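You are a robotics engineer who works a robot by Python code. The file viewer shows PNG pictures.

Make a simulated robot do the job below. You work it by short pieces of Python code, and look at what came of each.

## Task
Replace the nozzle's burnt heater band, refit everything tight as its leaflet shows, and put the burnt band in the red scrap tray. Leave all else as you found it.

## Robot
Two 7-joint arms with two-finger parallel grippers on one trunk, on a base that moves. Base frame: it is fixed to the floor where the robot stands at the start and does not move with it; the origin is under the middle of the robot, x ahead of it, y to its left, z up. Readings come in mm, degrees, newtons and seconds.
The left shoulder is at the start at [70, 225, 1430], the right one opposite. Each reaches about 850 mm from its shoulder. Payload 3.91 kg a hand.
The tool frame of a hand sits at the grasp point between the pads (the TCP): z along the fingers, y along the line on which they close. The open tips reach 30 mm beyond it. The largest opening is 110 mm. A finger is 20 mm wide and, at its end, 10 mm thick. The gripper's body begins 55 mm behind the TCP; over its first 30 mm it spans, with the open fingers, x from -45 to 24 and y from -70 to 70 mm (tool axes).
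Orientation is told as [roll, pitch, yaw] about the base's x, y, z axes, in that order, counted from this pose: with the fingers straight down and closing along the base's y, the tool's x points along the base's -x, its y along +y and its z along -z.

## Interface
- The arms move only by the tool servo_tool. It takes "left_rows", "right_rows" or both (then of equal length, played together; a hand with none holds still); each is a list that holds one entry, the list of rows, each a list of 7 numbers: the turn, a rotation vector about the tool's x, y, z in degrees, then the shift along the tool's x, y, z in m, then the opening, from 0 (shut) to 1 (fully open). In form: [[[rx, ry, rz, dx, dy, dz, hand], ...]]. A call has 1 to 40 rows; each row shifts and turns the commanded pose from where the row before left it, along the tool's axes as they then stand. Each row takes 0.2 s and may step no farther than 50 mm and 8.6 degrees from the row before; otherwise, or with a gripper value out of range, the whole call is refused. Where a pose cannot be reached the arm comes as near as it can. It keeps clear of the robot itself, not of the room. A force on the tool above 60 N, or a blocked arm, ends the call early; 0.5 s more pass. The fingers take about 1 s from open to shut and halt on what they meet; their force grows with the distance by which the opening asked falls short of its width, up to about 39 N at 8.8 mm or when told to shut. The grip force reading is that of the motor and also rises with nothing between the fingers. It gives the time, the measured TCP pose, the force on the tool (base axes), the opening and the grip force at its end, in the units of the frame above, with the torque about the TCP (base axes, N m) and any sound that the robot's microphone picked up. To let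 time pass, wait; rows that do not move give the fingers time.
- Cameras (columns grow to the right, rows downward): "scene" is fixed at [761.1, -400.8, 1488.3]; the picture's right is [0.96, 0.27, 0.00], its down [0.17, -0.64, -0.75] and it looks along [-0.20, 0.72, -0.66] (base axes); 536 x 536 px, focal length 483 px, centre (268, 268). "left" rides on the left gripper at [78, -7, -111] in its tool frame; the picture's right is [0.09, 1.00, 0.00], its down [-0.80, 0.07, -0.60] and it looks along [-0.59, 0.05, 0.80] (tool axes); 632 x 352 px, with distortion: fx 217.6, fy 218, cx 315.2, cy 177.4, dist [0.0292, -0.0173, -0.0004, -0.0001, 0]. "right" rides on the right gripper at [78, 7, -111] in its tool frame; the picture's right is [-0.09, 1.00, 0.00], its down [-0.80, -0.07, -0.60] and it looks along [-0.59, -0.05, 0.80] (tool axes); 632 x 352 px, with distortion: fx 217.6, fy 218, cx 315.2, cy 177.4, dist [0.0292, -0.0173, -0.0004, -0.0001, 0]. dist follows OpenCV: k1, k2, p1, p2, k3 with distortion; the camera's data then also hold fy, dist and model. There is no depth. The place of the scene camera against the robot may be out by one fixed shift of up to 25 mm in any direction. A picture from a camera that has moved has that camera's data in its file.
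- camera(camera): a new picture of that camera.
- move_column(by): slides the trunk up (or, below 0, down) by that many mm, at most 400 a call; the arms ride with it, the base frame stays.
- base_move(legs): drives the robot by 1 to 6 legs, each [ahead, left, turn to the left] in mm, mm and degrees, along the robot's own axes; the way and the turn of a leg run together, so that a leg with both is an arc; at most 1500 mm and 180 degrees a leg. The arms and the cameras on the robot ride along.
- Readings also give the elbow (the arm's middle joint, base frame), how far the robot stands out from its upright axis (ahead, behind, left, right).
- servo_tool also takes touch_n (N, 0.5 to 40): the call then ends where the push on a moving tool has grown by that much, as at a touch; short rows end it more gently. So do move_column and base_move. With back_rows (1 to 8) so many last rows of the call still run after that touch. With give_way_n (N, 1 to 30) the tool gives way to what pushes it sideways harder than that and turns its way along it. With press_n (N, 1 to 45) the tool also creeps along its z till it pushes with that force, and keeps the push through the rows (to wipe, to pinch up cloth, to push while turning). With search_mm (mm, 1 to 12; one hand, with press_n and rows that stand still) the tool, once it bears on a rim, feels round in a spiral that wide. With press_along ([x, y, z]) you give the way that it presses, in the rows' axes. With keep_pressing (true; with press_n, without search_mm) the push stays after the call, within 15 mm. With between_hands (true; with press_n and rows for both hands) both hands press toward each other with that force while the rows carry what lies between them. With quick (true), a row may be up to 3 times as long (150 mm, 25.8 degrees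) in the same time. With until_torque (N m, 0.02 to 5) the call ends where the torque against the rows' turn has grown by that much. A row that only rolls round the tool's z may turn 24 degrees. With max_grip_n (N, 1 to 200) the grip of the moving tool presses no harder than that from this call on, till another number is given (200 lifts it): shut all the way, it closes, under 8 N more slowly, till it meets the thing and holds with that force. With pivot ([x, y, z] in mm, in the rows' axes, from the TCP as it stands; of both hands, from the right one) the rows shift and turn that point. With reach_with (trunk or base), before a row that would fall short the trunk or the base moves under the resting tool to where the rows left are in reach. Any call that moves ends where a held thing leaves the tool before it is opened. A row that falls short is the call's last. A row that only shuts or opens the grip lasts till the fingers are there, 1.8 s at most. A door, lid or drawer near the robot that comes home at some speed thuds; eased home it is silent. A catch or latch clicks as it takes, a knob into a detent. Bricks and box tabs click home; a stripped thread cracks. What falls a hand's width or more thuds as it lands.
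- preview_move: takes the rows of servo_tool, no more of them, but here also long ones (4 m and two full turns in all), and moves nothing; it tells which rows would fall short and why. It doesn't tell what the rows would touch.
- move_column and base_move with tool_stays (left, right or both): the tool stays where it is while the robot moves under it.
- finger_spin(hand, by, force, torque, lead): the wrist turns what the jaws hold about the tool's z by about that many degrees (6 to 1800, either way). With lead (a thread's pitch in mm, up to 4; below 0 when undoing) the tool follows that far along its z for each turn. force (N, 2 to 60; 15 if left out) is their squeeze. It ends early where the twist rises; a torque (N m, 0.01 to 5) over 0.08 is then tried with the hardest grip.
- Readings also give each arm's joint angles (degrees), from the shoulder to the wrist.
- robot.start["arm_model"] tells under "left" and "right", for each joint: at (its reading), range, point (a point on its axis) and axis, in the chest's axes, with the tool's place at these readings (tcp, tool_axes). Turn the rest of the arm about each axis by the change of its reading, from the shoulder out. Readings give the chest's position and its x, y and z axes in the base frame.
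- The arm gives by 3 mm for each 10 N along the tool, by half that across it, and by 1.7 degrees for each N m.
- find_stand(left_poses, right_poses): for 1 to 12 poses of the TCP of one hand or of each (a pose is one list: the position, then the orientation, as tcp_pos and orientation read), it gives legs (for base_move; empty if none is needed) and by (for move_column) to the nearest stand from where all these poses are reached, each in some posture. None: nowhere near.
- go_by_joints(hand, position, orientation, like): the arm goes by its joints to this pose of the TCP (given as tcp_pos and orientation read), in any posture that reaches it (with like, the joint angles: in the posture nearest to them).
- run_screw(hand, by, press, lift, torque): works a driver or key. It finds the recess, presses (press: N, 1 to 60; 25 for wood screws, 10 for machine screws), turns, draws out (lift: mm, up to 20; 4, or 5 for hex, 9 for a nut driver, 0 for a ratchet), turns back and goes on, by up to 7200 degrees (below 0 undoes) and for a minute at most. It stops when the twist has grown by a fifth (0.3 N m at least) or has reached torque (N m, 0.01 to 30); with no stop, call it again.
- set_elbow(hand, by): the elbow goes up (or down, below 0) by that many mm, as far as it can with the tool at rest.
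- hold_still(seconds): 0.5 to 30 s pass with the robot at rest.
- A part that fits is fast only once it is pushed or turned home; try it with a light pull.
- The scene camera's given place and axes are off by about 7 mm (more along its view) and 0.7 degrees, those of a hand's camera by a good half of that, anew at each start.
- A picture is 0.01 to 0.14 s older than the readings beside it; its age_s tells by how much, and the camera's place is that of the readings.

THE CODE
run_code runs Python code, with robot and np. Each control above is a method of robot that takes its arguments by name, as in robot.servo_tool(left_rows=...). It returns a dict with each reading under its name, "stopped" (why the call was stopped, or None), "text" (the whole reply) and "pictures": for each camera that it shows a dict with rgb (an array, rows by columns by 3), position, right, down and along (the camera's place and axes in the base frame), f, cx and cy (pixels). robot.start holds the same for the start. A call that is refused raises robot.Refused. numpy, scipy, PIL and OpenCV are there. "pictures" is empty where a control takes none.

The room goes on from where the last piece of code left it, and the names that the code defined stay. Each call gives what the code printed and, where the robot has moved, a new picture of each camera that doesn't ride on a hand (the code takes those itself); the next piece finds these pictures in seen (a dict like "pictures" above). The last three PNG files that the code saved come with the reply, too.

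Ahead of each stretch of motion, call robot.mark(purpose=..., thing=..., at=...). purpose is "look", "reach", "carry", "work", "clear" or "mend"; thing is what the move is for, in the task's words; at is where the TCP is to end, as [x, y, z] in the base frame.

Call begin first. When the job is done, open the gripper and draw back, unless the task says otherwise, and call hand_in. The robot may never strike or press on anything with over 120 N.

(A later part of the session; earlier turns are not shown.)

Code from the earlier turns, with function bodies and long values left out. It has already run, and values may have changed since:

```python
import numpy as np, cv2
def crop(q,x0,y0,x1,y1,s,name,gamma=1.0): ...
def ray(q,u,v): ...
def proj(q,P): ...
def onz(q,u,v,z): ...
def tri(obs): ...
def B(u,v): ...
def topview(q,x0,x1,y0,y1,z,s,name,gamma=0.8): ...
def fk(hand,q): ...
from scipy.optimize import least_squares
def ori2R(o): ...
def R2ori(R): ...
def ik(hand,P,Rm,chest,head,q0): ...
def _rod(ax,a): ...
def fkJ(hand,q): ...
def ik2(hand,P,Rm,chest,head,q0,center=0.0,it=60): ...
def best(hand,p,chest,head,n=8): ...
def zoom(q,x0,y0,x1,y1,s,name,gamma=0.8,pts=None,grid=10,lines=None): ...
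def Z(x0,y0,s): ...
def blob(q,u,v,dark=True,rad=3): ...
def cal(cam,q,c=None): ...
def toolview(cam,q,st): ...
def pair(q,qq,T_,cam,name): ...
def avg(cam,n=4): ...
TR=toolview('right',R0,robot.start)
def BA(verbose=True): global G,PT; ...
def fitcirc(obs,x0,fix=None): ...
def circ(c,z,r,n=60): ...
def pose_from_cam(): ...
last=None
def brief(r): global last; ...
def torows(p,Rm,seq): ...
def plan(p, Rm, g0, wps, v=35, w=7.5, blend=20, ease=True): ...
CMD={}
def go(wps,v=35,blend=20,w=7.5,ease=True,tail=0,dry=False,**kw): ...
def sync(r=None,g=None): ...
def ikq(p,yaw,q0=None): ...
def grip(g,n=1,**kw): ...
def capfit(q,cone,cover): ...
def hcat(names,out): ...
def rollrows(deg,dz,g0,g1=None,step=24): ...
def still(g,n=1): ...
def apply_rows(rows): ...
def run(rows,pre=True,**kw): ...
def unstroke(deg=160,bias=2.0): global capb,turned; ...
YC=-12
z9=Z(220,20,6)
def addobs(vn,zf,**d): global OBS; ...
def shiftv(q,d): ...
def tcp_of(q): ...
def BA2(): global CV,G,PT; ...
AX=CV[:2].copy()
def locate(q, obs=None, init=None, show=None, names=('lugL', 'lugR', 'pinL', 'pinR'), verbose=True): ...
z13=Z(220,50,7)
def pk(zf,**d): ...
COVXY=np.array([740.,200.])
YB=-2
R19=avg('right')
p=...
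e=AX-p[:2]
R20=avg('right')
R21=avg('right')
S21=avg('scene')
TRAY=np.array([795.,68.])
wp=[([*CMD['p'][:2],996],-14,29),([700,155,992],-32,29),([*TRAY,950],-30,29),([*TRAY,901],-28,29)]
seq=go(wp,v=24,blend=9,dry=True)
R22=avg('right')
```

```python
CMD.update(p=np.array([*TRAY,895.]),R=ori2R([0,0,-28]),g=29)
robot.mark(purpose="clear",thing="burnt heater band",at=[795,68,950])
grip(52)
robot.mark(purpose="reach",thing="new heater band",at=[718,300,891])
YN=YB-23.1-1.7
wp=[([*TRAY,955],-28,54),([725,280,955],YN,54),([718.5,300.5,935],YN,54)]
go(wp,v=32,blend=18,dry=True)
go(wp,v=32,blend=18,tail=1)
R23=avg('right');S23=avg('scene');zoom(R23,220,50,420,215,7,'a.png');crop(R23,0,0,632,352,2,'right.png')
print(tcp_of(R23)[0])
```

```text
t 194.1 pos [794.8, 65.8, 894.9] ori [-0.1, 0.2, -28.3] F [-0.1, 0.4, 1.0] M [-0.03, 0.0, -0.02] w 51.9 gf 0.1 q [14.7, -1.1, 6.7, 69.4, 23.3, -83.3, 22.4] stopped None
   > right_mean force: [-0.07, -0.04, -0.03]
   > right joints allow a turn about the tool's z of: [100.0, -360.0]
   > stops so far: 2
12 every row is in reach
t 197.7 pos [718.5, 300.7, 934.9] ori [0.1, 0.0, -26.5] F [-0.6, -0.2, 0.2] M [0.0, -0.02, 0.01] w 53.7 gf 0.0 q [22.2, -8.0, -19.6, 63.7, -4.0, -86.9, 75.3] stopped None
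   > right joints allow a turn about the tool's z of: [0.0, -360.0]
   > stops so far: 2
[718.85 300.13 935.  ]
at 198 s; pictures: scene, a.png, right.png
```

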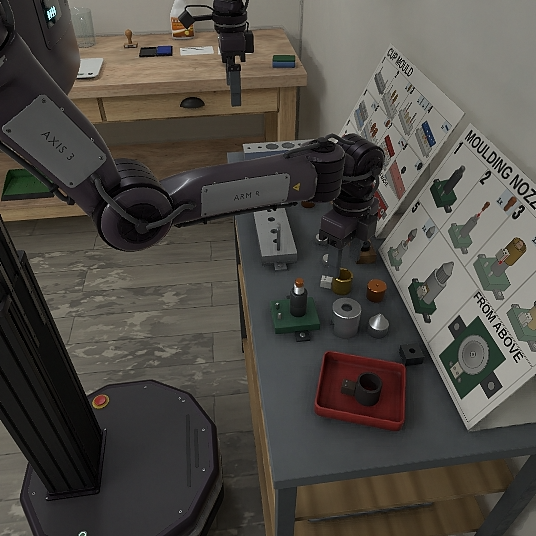

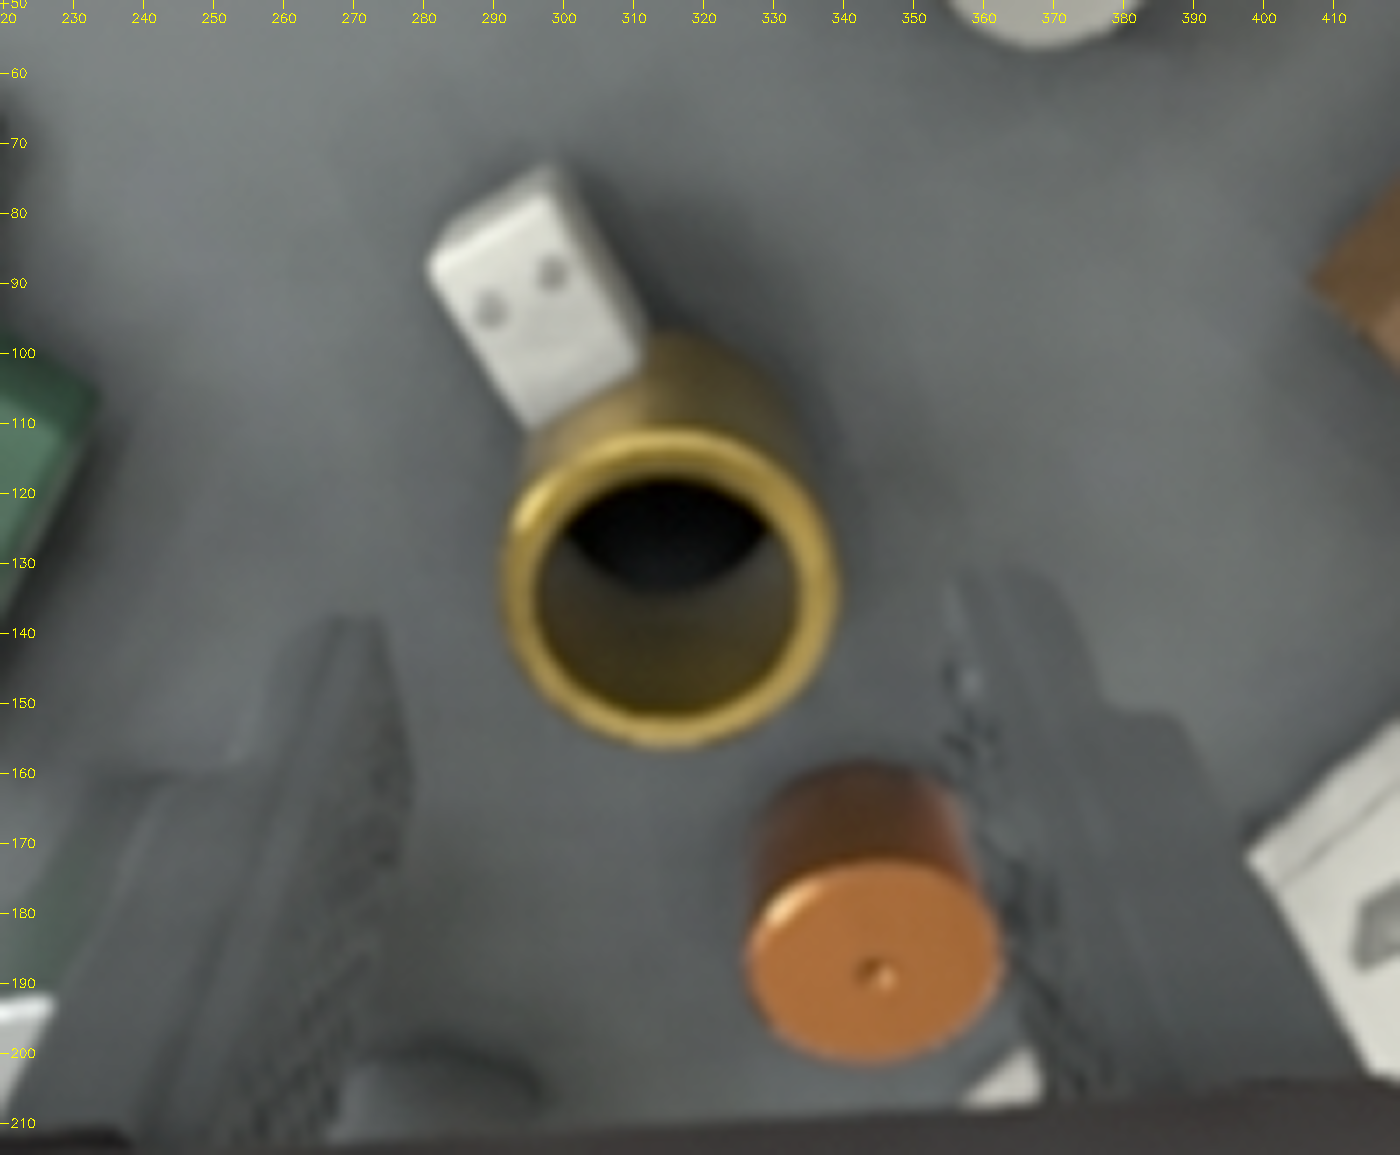

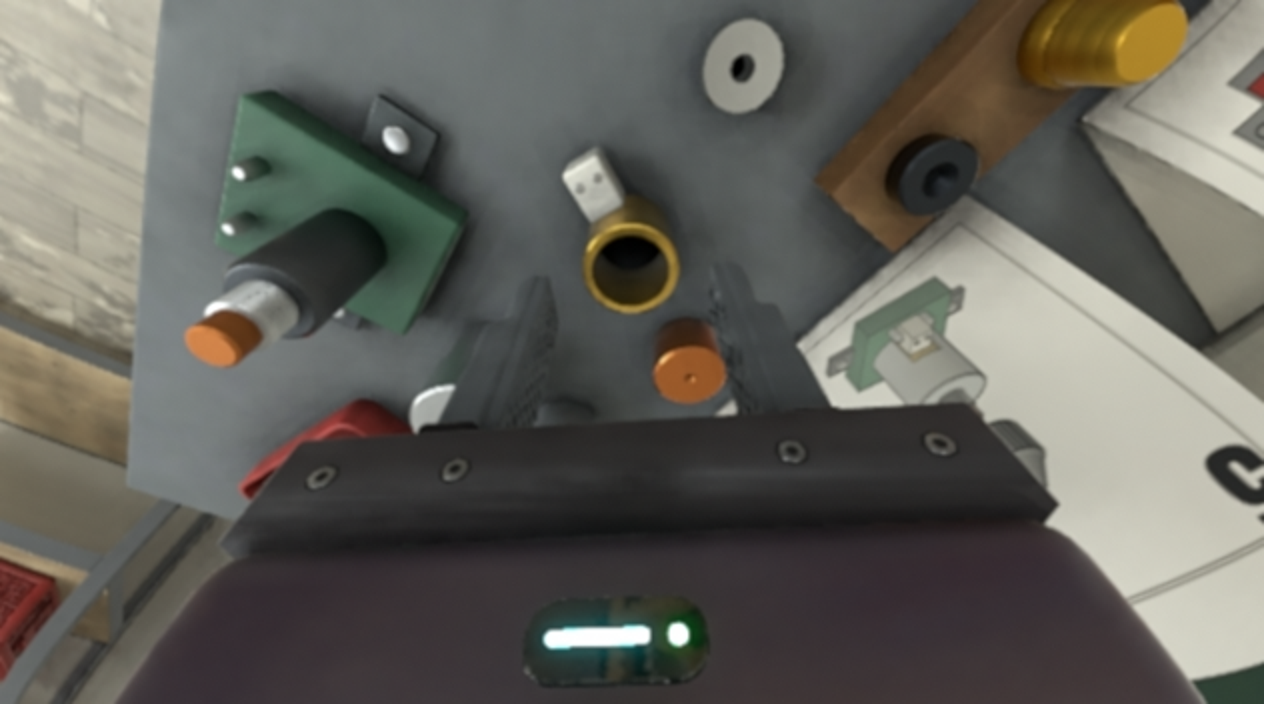

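```python
h2=lambda u,v:((u+.5)/2-.5,(v+.5)/2-.5)
p,Rm=locate(R23,obs=pk(h2,lugL=(396,140),pinL=(240,172),pinR=(228,229),nn=(742,68)),names=())
def fitz(q,pts,z,r=None):
    s=least_squares(lambda x:[np.hypot(*(onz(q,u,v,z)[:2]-x[:2]))-(x[2] if r is None else r) for u,v in pts],[*onz(q,*np.mean(pts,0),z)[:2],15]);return s.x,s.fun.round(1)
v=R23['true']
print('outer',fitz(v,[z13(*a) for a in[(668,428),(499,592),(840,592),(668,748),(548,476),(790,474),(550,705),(790,703)]],886.8))
ci=fitz(v,[z13(*a) for a in[(668,477),(533,597),(803,596),(668,716),(572,513),(764,511),(575,683),(762,682)]],886.8);print('inner',ci)
a=onz(v,*z13(490,311),870.3);b=onz(v,*z13(552,273),870.3);m=(a+b)/2;d=ci[0][:2]-m[:2];print(a,b,np.degrees(np.arctan2(d[1],d[0])),np.linalg.norm(d))
# burnt band in the tool frame, for comparison
tv=cal('right',TR);z21=Z(220,30,6)
zt=909.2-905.0
print('burnt inner (tool)',fitz(tv,[z21(*a) for a in[(578,682),(422,815),(730,808),(578,928),(465,722),(688,717)]],zt))
a=onz(tv,*z21(378,505),909.2-888.2);b=onz(tv,*z21(444,465),909.2-888.2);print(a,b,(a+b)/2)
print(robot.preview_move(right_rows=[[[0,0,0,0,0,0.005,0.5]]*9])['text'])
```

```text
true tcp [718.44 299.86 935.31] [  0.17  -0.07 -26.69] shift [-0.35 -0.17  0.31] res px {'lugL': [0.4, -0.0], 'pinL': [-0.8, -0.1], 'pinR': [0.1, -0.1], 'nn': [-0.0, 0.2]}
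outer (array([718.53, 299.67,  19.44]), array([ 0.2, -0.2, -0.2,  0. , -0. ,  0. ,  0.1,  0.1]))
inner (array([718.76, 299.36,  14.97]), array([-0.3,  0.3,  0.3, -0.3, -0. ,  0.1,  0. , -0. ]))
[685.35 296.63 870.3 ] [685.6  304.74 870.3 ] -2.2801077721526872 33.30713869341041
burnt inner (tool) (array([ 0.89,  0.05, 15.66]), array([-0.4,  0.5,  0.3, -0.4, -0.1,  0.2]))
[ 28.95 -18.06  21.  ] [ 32.47 -10.76  21.  ] [ 30.71 -14.41  21.  ]
every row is in reach
at 198 s; pictures: scene
```

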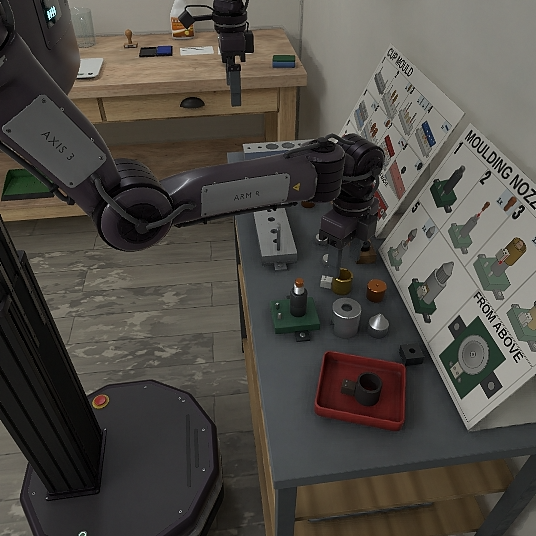

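```python
robot.mark(purpose="reach",thing="new heater band",at=[718.6,299.5,891])
go([([718.7,300.2,891],YN,50)],v=11,tail=1)
R24=avg('right');zoom(R24,220,50,420,215,7,'a.png')
print(tcp_of(R24)[0])
```

```text
t 199.3 pos [719.4, 298.3, 891.3] ori [0.3, 0.1, -26.6] F [-0.3, 0.3, -0.3] M [-0.01, -0.01, 0.02] w 50.8 gf 0.1 q [23.8, -8.5, -19.2, 54.4, -3.4, -79.1, 74.5] stopped None
   > right joints allow a turn about the tool's z of: [0.0, -360.0]
   > stops so far: 2
[718.2  300.25 891.04]
at 199 s; pictures: scene, a.png
```

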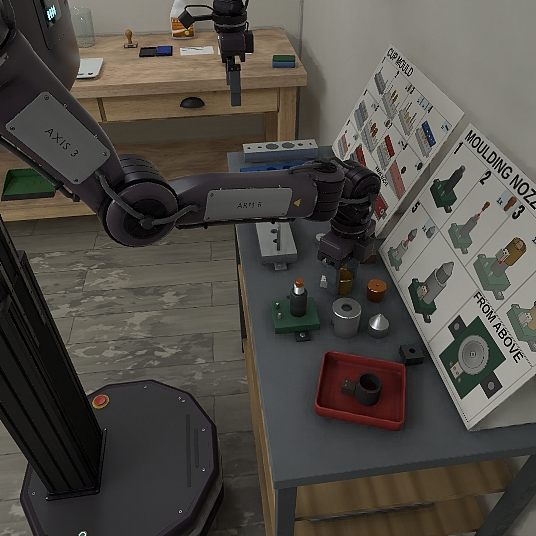

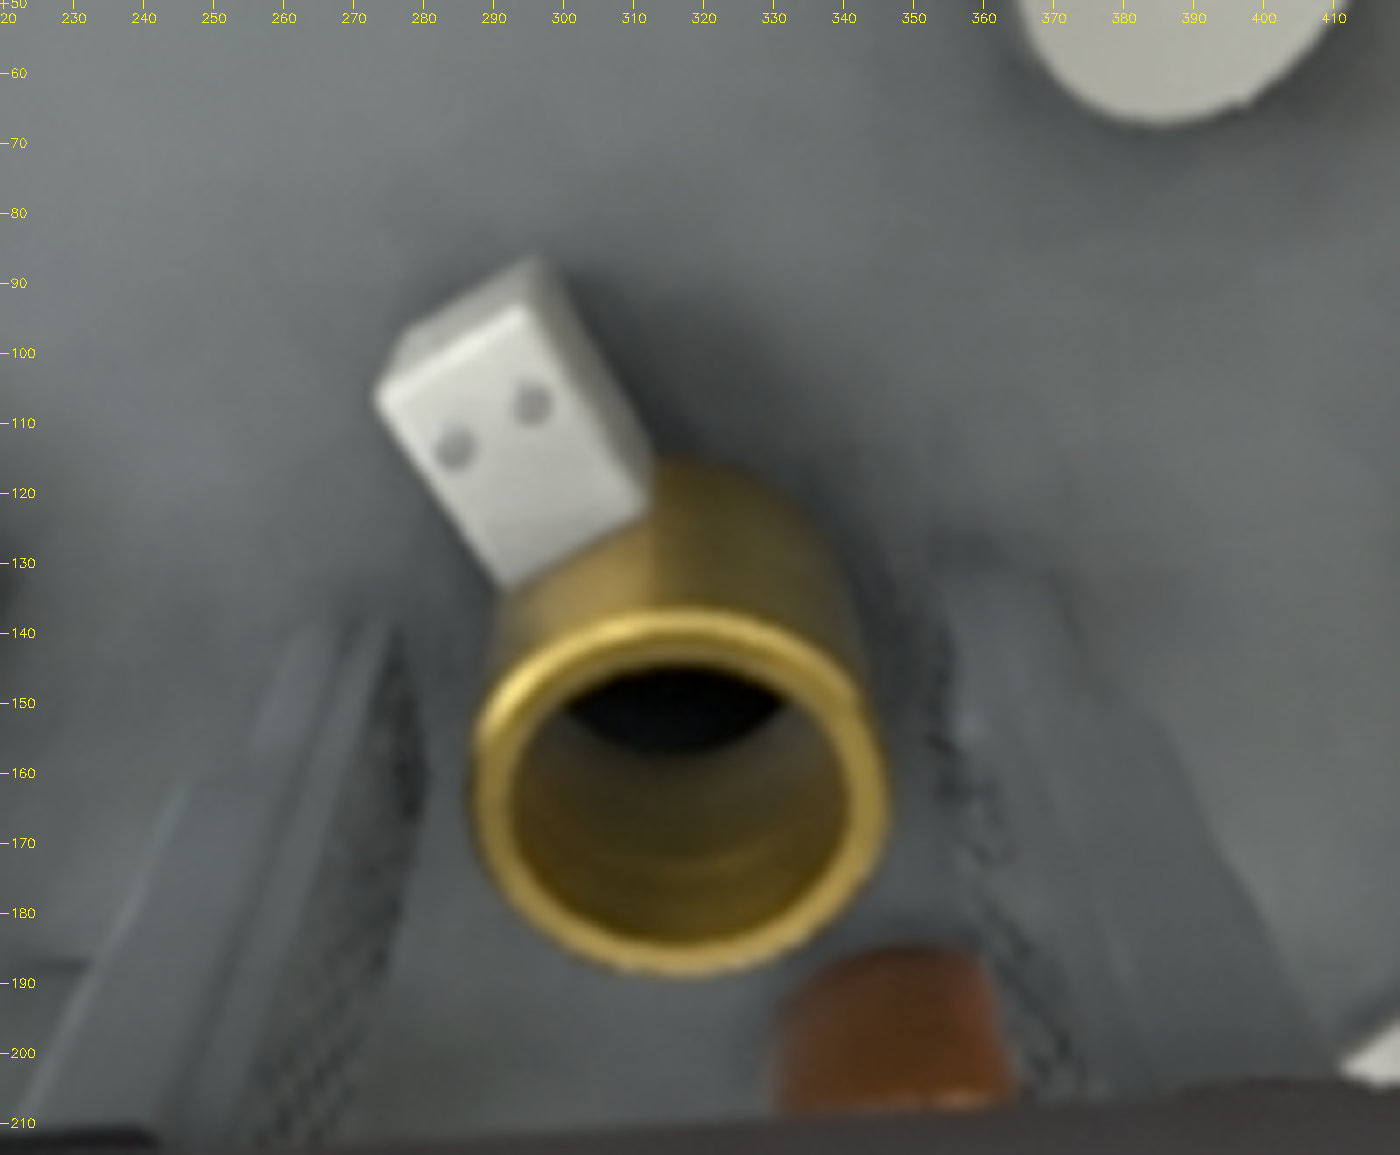

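```python
grip(29);grip(29,1)
R25=avg('right')
robot.mark(purpose="carry",thing="new heater band",at=[654,202,909])
wp=[([718.7,300.2,950],YN,29),([690,258,993],-15,29),([654.9,203.2,992],YB,29)]
seq=go(wp,v=24,blend=14,dry=True);print(np.array([s[0] for s in seq]))
go(wp,v=24,blend=14,tail=2)
R26=avg('right');S26=avg('scene');zoom(R25,220,50,420,215,7,'c.png');zoom(R26,220,30,420,215,6,'a.png');zoom(S26,255,220,405,350,9,'b.png',0.7)
```

```text
t 200.3 pos [719.5, 298.5, 891.3] ori [0.0, 0.3, -26.5] F [-0.1, 0.2, -0.9] M [0.01, -0.01, 0.03] w 36.6 gf 34.9 q [24.0, -8.5, -19.3, 54.1, -3.4, -79.2, 74.5] stopped None
   > right_mean force: [0.03, 0.03, 0.22]
   > right joints allow a turn about the tool's z of: [0.0, -360.0]
   > stops so far: 2
t 200.6 pos [719.5, 298.6, 891.2] ori [0.0, 0.3, -26.5] F [-0.1, -1.2, 0.1] M [-0.01, -0.02, -0.01] w 36.6 gf 34.6 q [24.0, -8.5, -19.3, 54.1, -3.3, -79.2, 74.5] stopped None
   > right_mean force: [0.19, -0.11, -0.73]
   > right joints allow a turn about the tool's z of: [0.0, -360.0]
   > stops so far: 2
10 every row is in reach
[[718.7  300.2  902.36]
 [718.7  300.2  925.07]
 [717.56 298.52 946.85]
 [709.88 287.23 963.21]
 [700.11 272.87 977.85]
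 [689.98 257.81 990.32]
 [678.18 239.54 992.66]
 [665.93 220.41 992.31]
 [657.96 207.98 992.09]
 [654.9  203.2  992.  ]]
t 203.1 pos [654.9, 201.7, 994.3] ori [0.0, 0.0, -1.8] F [-0.1, 0.0, -0.8] M [0.0, 0.02, 0.0] w 36.6 gf 34.8 q [0.9, -3.6, -12.7, 99.7, -16.2, -101.6, 54.1] stopped None
   > right_mean force: [0.59, 0.27, -0.7]
   > right joints allow a turn about the tool's z of: [180.0, -30.0]
   > stops so far: 2
at 203 s; pictures: scene, c.png, a.png, b.png
```

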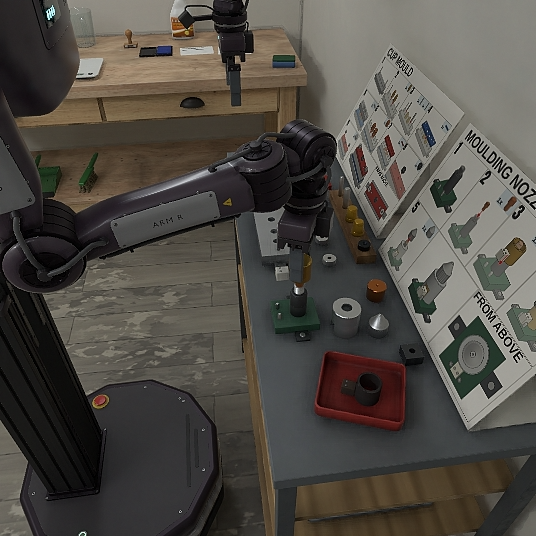

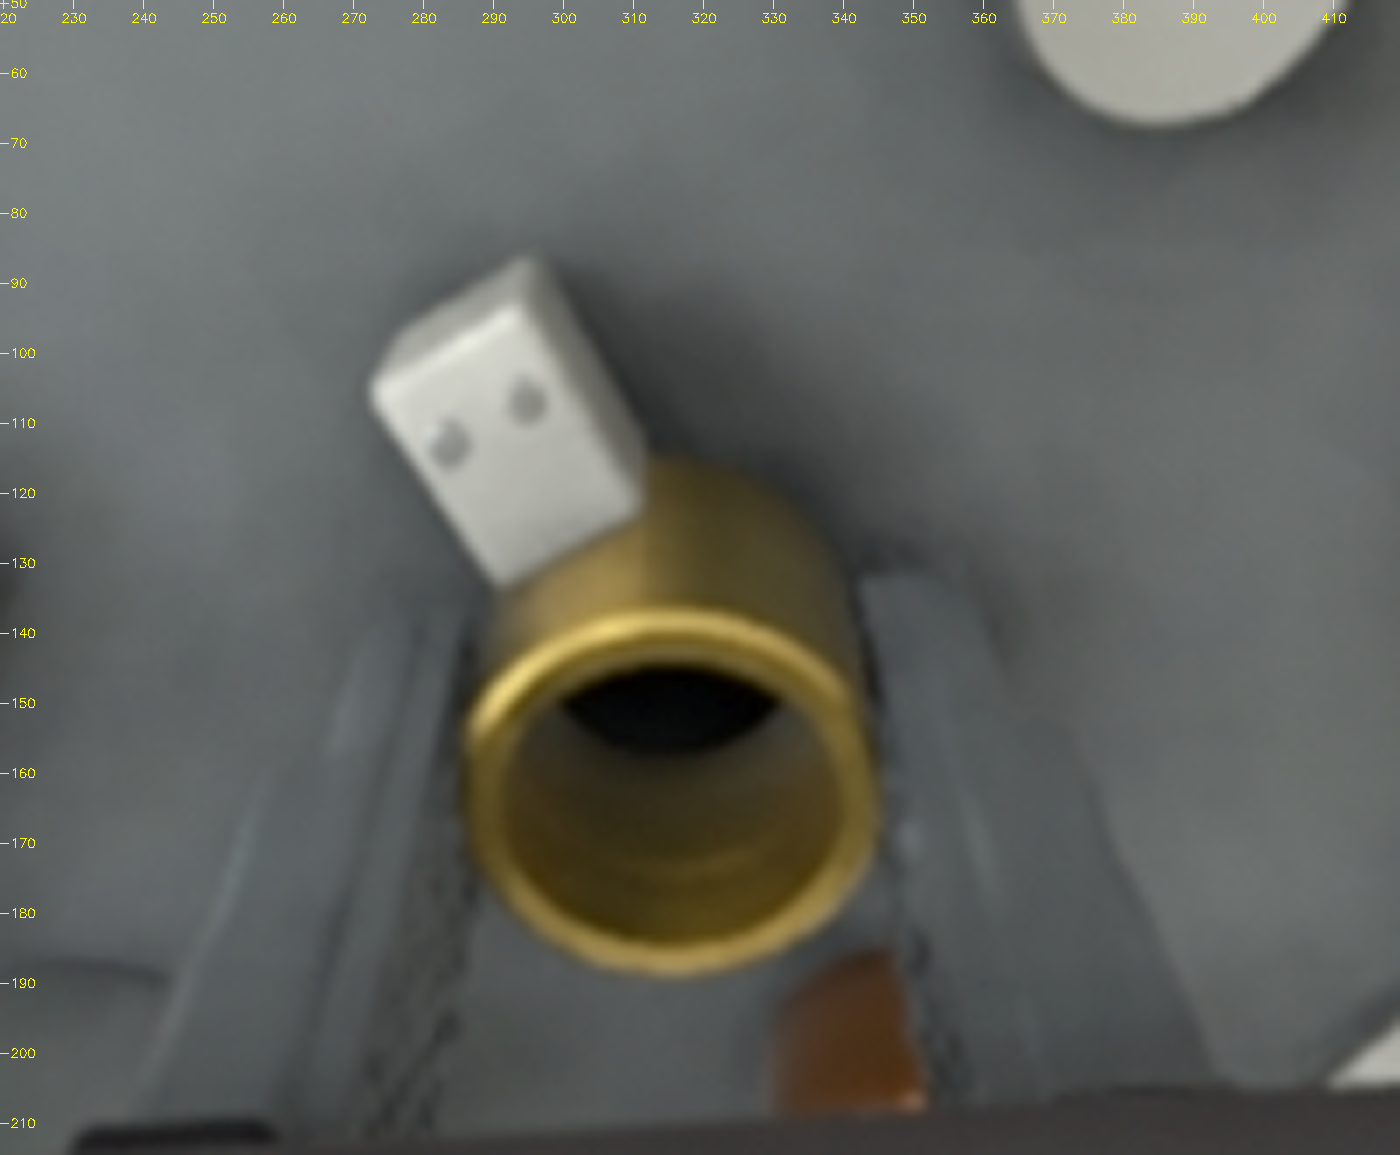

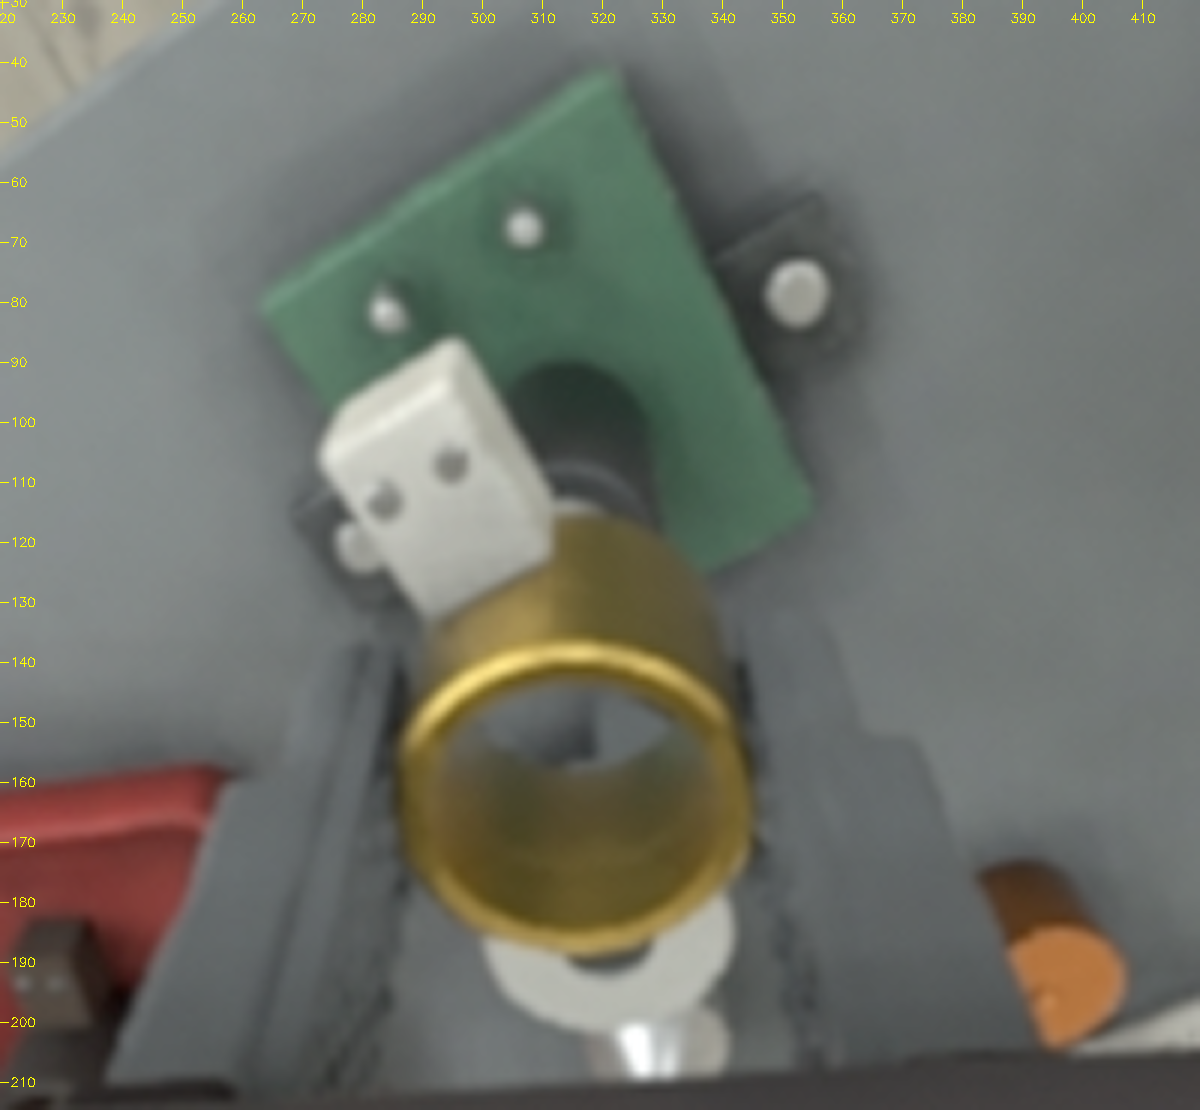

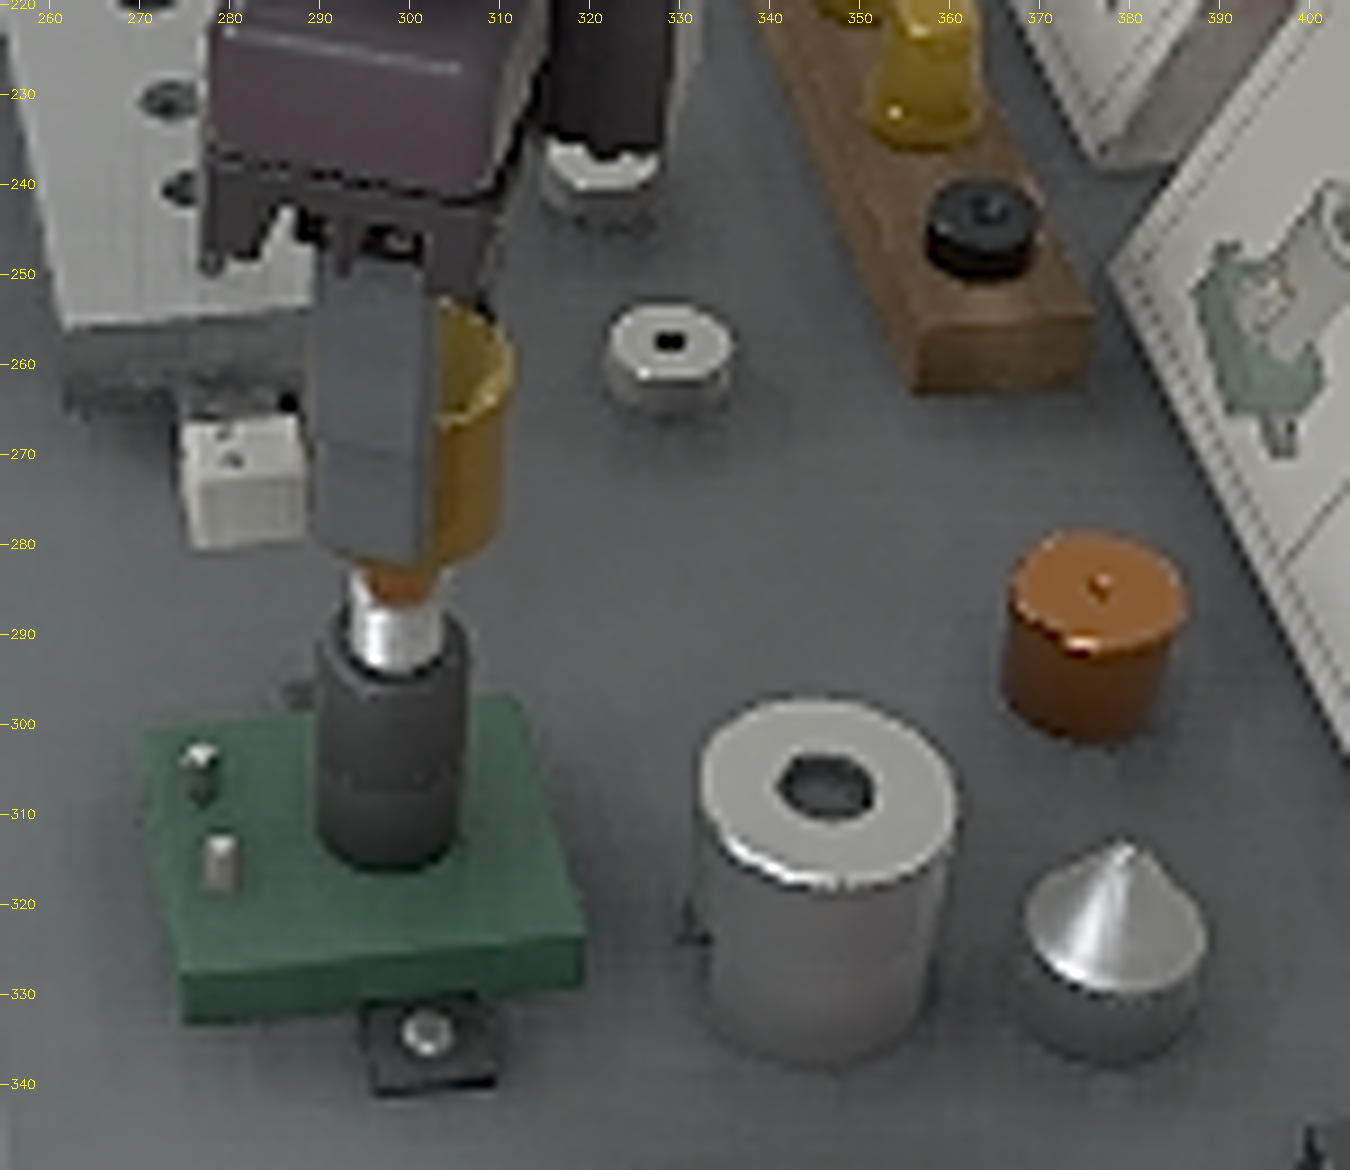

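```python
p21,_=locate(R21,obs=pk(z21,lugL=(823,340),pinL=(518,272),pinR=(367,370),lugR=(341,613),gFR=(223,356),gFL=(614,90),gBL=(843,578)),names=())
p,Rm=locate(R26,obs=pk(z21,lugL=(798,293),pinL=(524,227),pinR=(387,313),gFR=(256,308),gFL=(614,66),gBL=(817,512)),names=())
e=p21[:2]-p[:2];print(e)
go([([*(CMD['p'][:2]+0.7*np.clip(e,-1.5,1.5)),964],YB-0.8,29)],v=9,tail=1)
R27=avg('right');zoom(R27,220,30,420,215,6,'a.png',pts=[z21(*a) for a in[(823,340),(518,272),(367,370),(341,613),(378,505),(444,465),(568,797)]])
```

```text
true tcp [653.52 202.95 964.98] [ 0.14  0.   -2.03] shift [ 1.39  1.55 -0.32] res px {'lugL': [0.0, 0.3], 'pinL': [0.3, 0.1], 'pinR': [-0.3, -0.3], 'lugR': [0.1, -0.1], 'gFR': [-0.2, -0.1], 'gFL': [0.5, 1.6], 'gBL': [-0.1, -0.3]}
true tcp [654.36 202.68 993.2 ] [ 0.23  0.09 -2.  ] shift [ 0.09 -0.05 -1.07] res px {'lugL': [0.0, 0.2], 'pinL': [0.2, -0.1], 'pinR': [-0.0, 0.0], 'gFR': [0.1, -0.5], 'gFL': [-0.4, 1.1], 'gBL': [-0.0, -0.3]}
[-0.84  0.28]
t 204.7 pos [654.6, 202.2, 965.3] ori [0.0, 0.0, -2.5] F [-0.5, 0.3, -1.0] M [-0.01, -0.04, -0.02] w 36.6 gf 34.7 q [0.7, -2.1, -13.6, 95.8, -15.4, -97.0, 55.0] stopped None
   > right joints allow a turn about the tool's z of: [180.0, -50.0]
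   > stops so far: 2
at 205 s; pictures: scene, a.png
```

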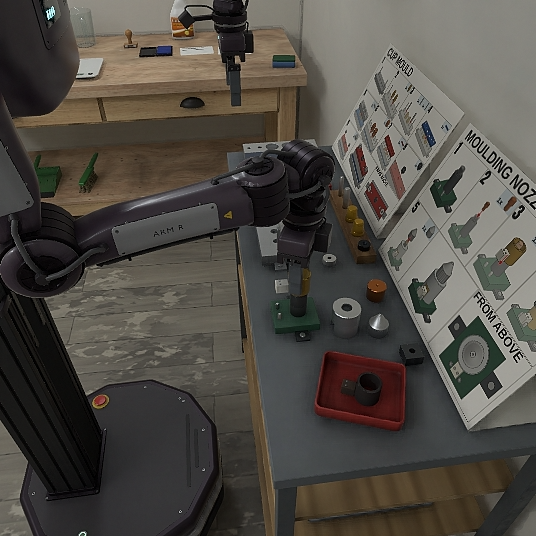

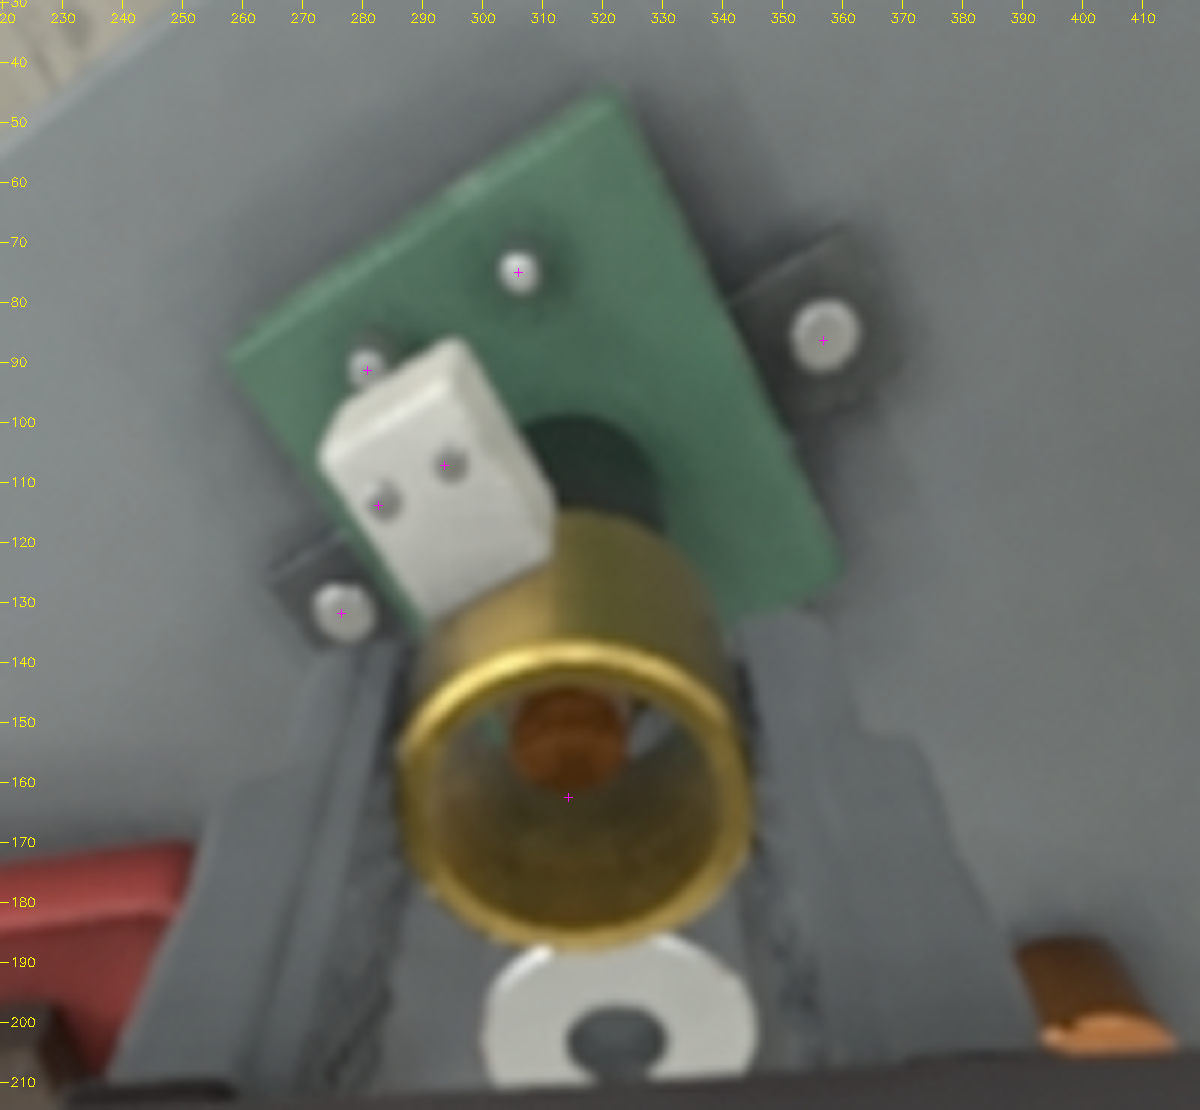

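```python
rows=torows(CMD['p'],CMD['R'],[(CMD['p']+[0.3,-0.6,-3],CMD['R'],29)])+[[0,0,0,0,0,0.004,29/110]]*12+[[0,0,0,0,0,0.0015,29/110]]*6
xy=CMD['p'][:2]+[0.3,-0.6];Rb=CMD['R'].copy()
r=run(rows,touch_n=8)
R28=avg('right');S28=avg('scene');zoom(R28,220,50,420,215,7,'a.png',pts=[z13(*a) for a in[(1050,386),(592,311),(357,450),(517,402),(440,450)]]);zoom(S28,255,220,405,350,9,'b.png',0.7)
```

```text
t 209.1 pos [655.1, 201.3, 909.6] ori [0.0, 0.1, -2.5] F [1.5, -0.5, -1.2] M [-0.01, -0.01, -0.01] w 36.6 gf 34.9 q [1.3, 0.1, -15.5, 87.0, -14.1, -88.1, 55.6] stopped stopped in row 19 (right hand): the force on the tool changed by as much as was asked; the commanded pose now lies on the row's line, as far along as the tool got
   > right joints allow a turn about the tool's z of: [160.0, -360.0]
   > stops so far: 2
   > stopped in row 19 (right hand): the force on the tool changed by as much as was asked; the commanded pose now lies on the row's line, as far along as the tool got
at 209 s; pictures: scene, a.png, b.png
```

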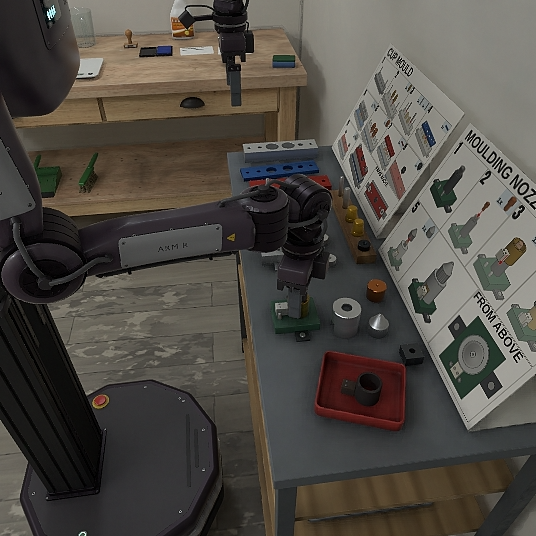

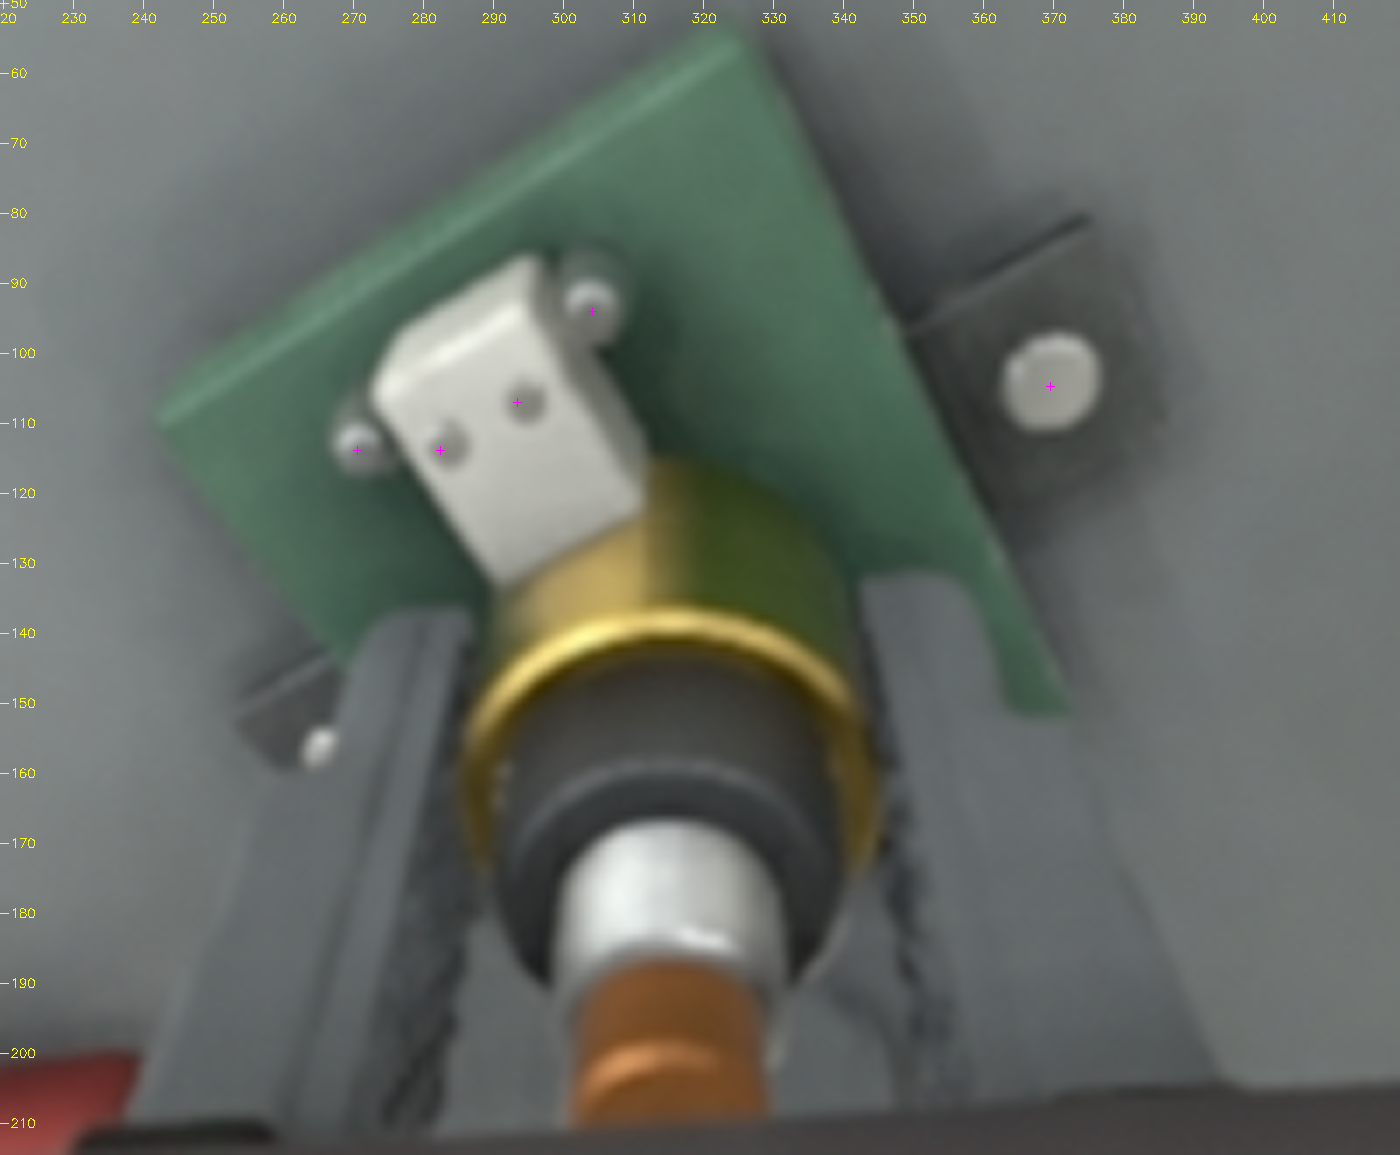

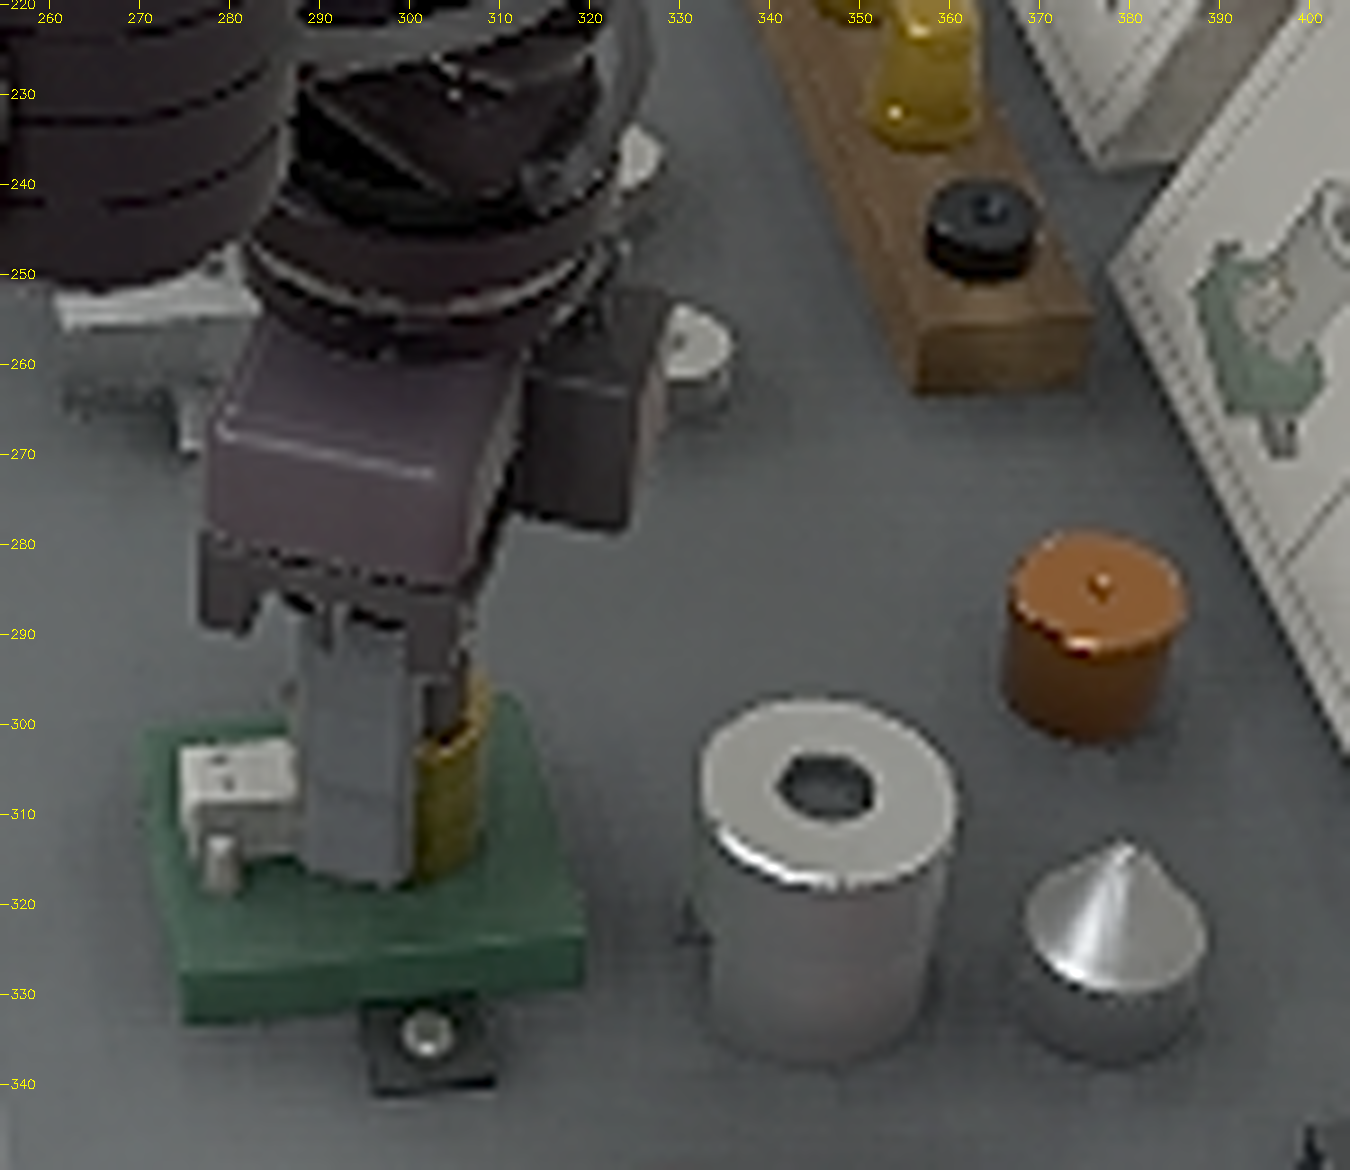

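```python
CMD.update(p=np.array([*xy,909.3]),R=Rb,g=29)
robot.mark(purpose="clear",thing="new heater band",at=[654,202,960])
grip(52)
robot.mark(purpose="reach",thing="nozzle cover",at=[740,200,905])
wp=[([*xy,958],-5,58),([700,201,962],-10,64),([*COVXY,948],YC,64),([*COVXY,905],YC,62)]
go(wp,v=22,blend=12,dry=True)
go(wp,v=22,blend=12,tail=1)
R29=avg('right');S29=avg('scene')
zoom(R29,220,50,420,215,7,'a.png',pts=[z9(*a) for a in[(577,663),(485,888),(667,888),(576,815),(576,968),(340,868),(815,868)]]);zoom(S29,255,220,405,350,9,'b.png',0.7)
```

```text
t 209.9 pos [654.0, 201.3, 910.2] ori [-0.1, 0.1, -2.5] F [-0.2, 1.2, -0.4] M [-0.01, 0.02, 0.03] w 51.8 gf 0.0 q [1.4, 0.1, -15.6, 86.8, -14.0, -88.0, 55.7] stopped None
   > right_mean force: [0.55, -0.1, -0.13]
   > right joints allow a turn about the tool's z of: [160.0, -360.0]
   > stops so far: 2
11 every row is in reach
t 212.5 pos [739.1, 198.7, 905.1] ori [0.1, -0.1, -11.8] F [0.2, 0.7, -0.6] M [-0.01, -0.01, -0.02] w 62.3 gf 0.1 q [13.9, -1.5, -9.3, 71.5, -9.7, -85.0, 54.4] stopped None
   > right joints allow a turn about the tool's z of: [100.0, -360.0]
   > stops so far: 2
at 213 s; pictures: scene, a.png, b.png
```

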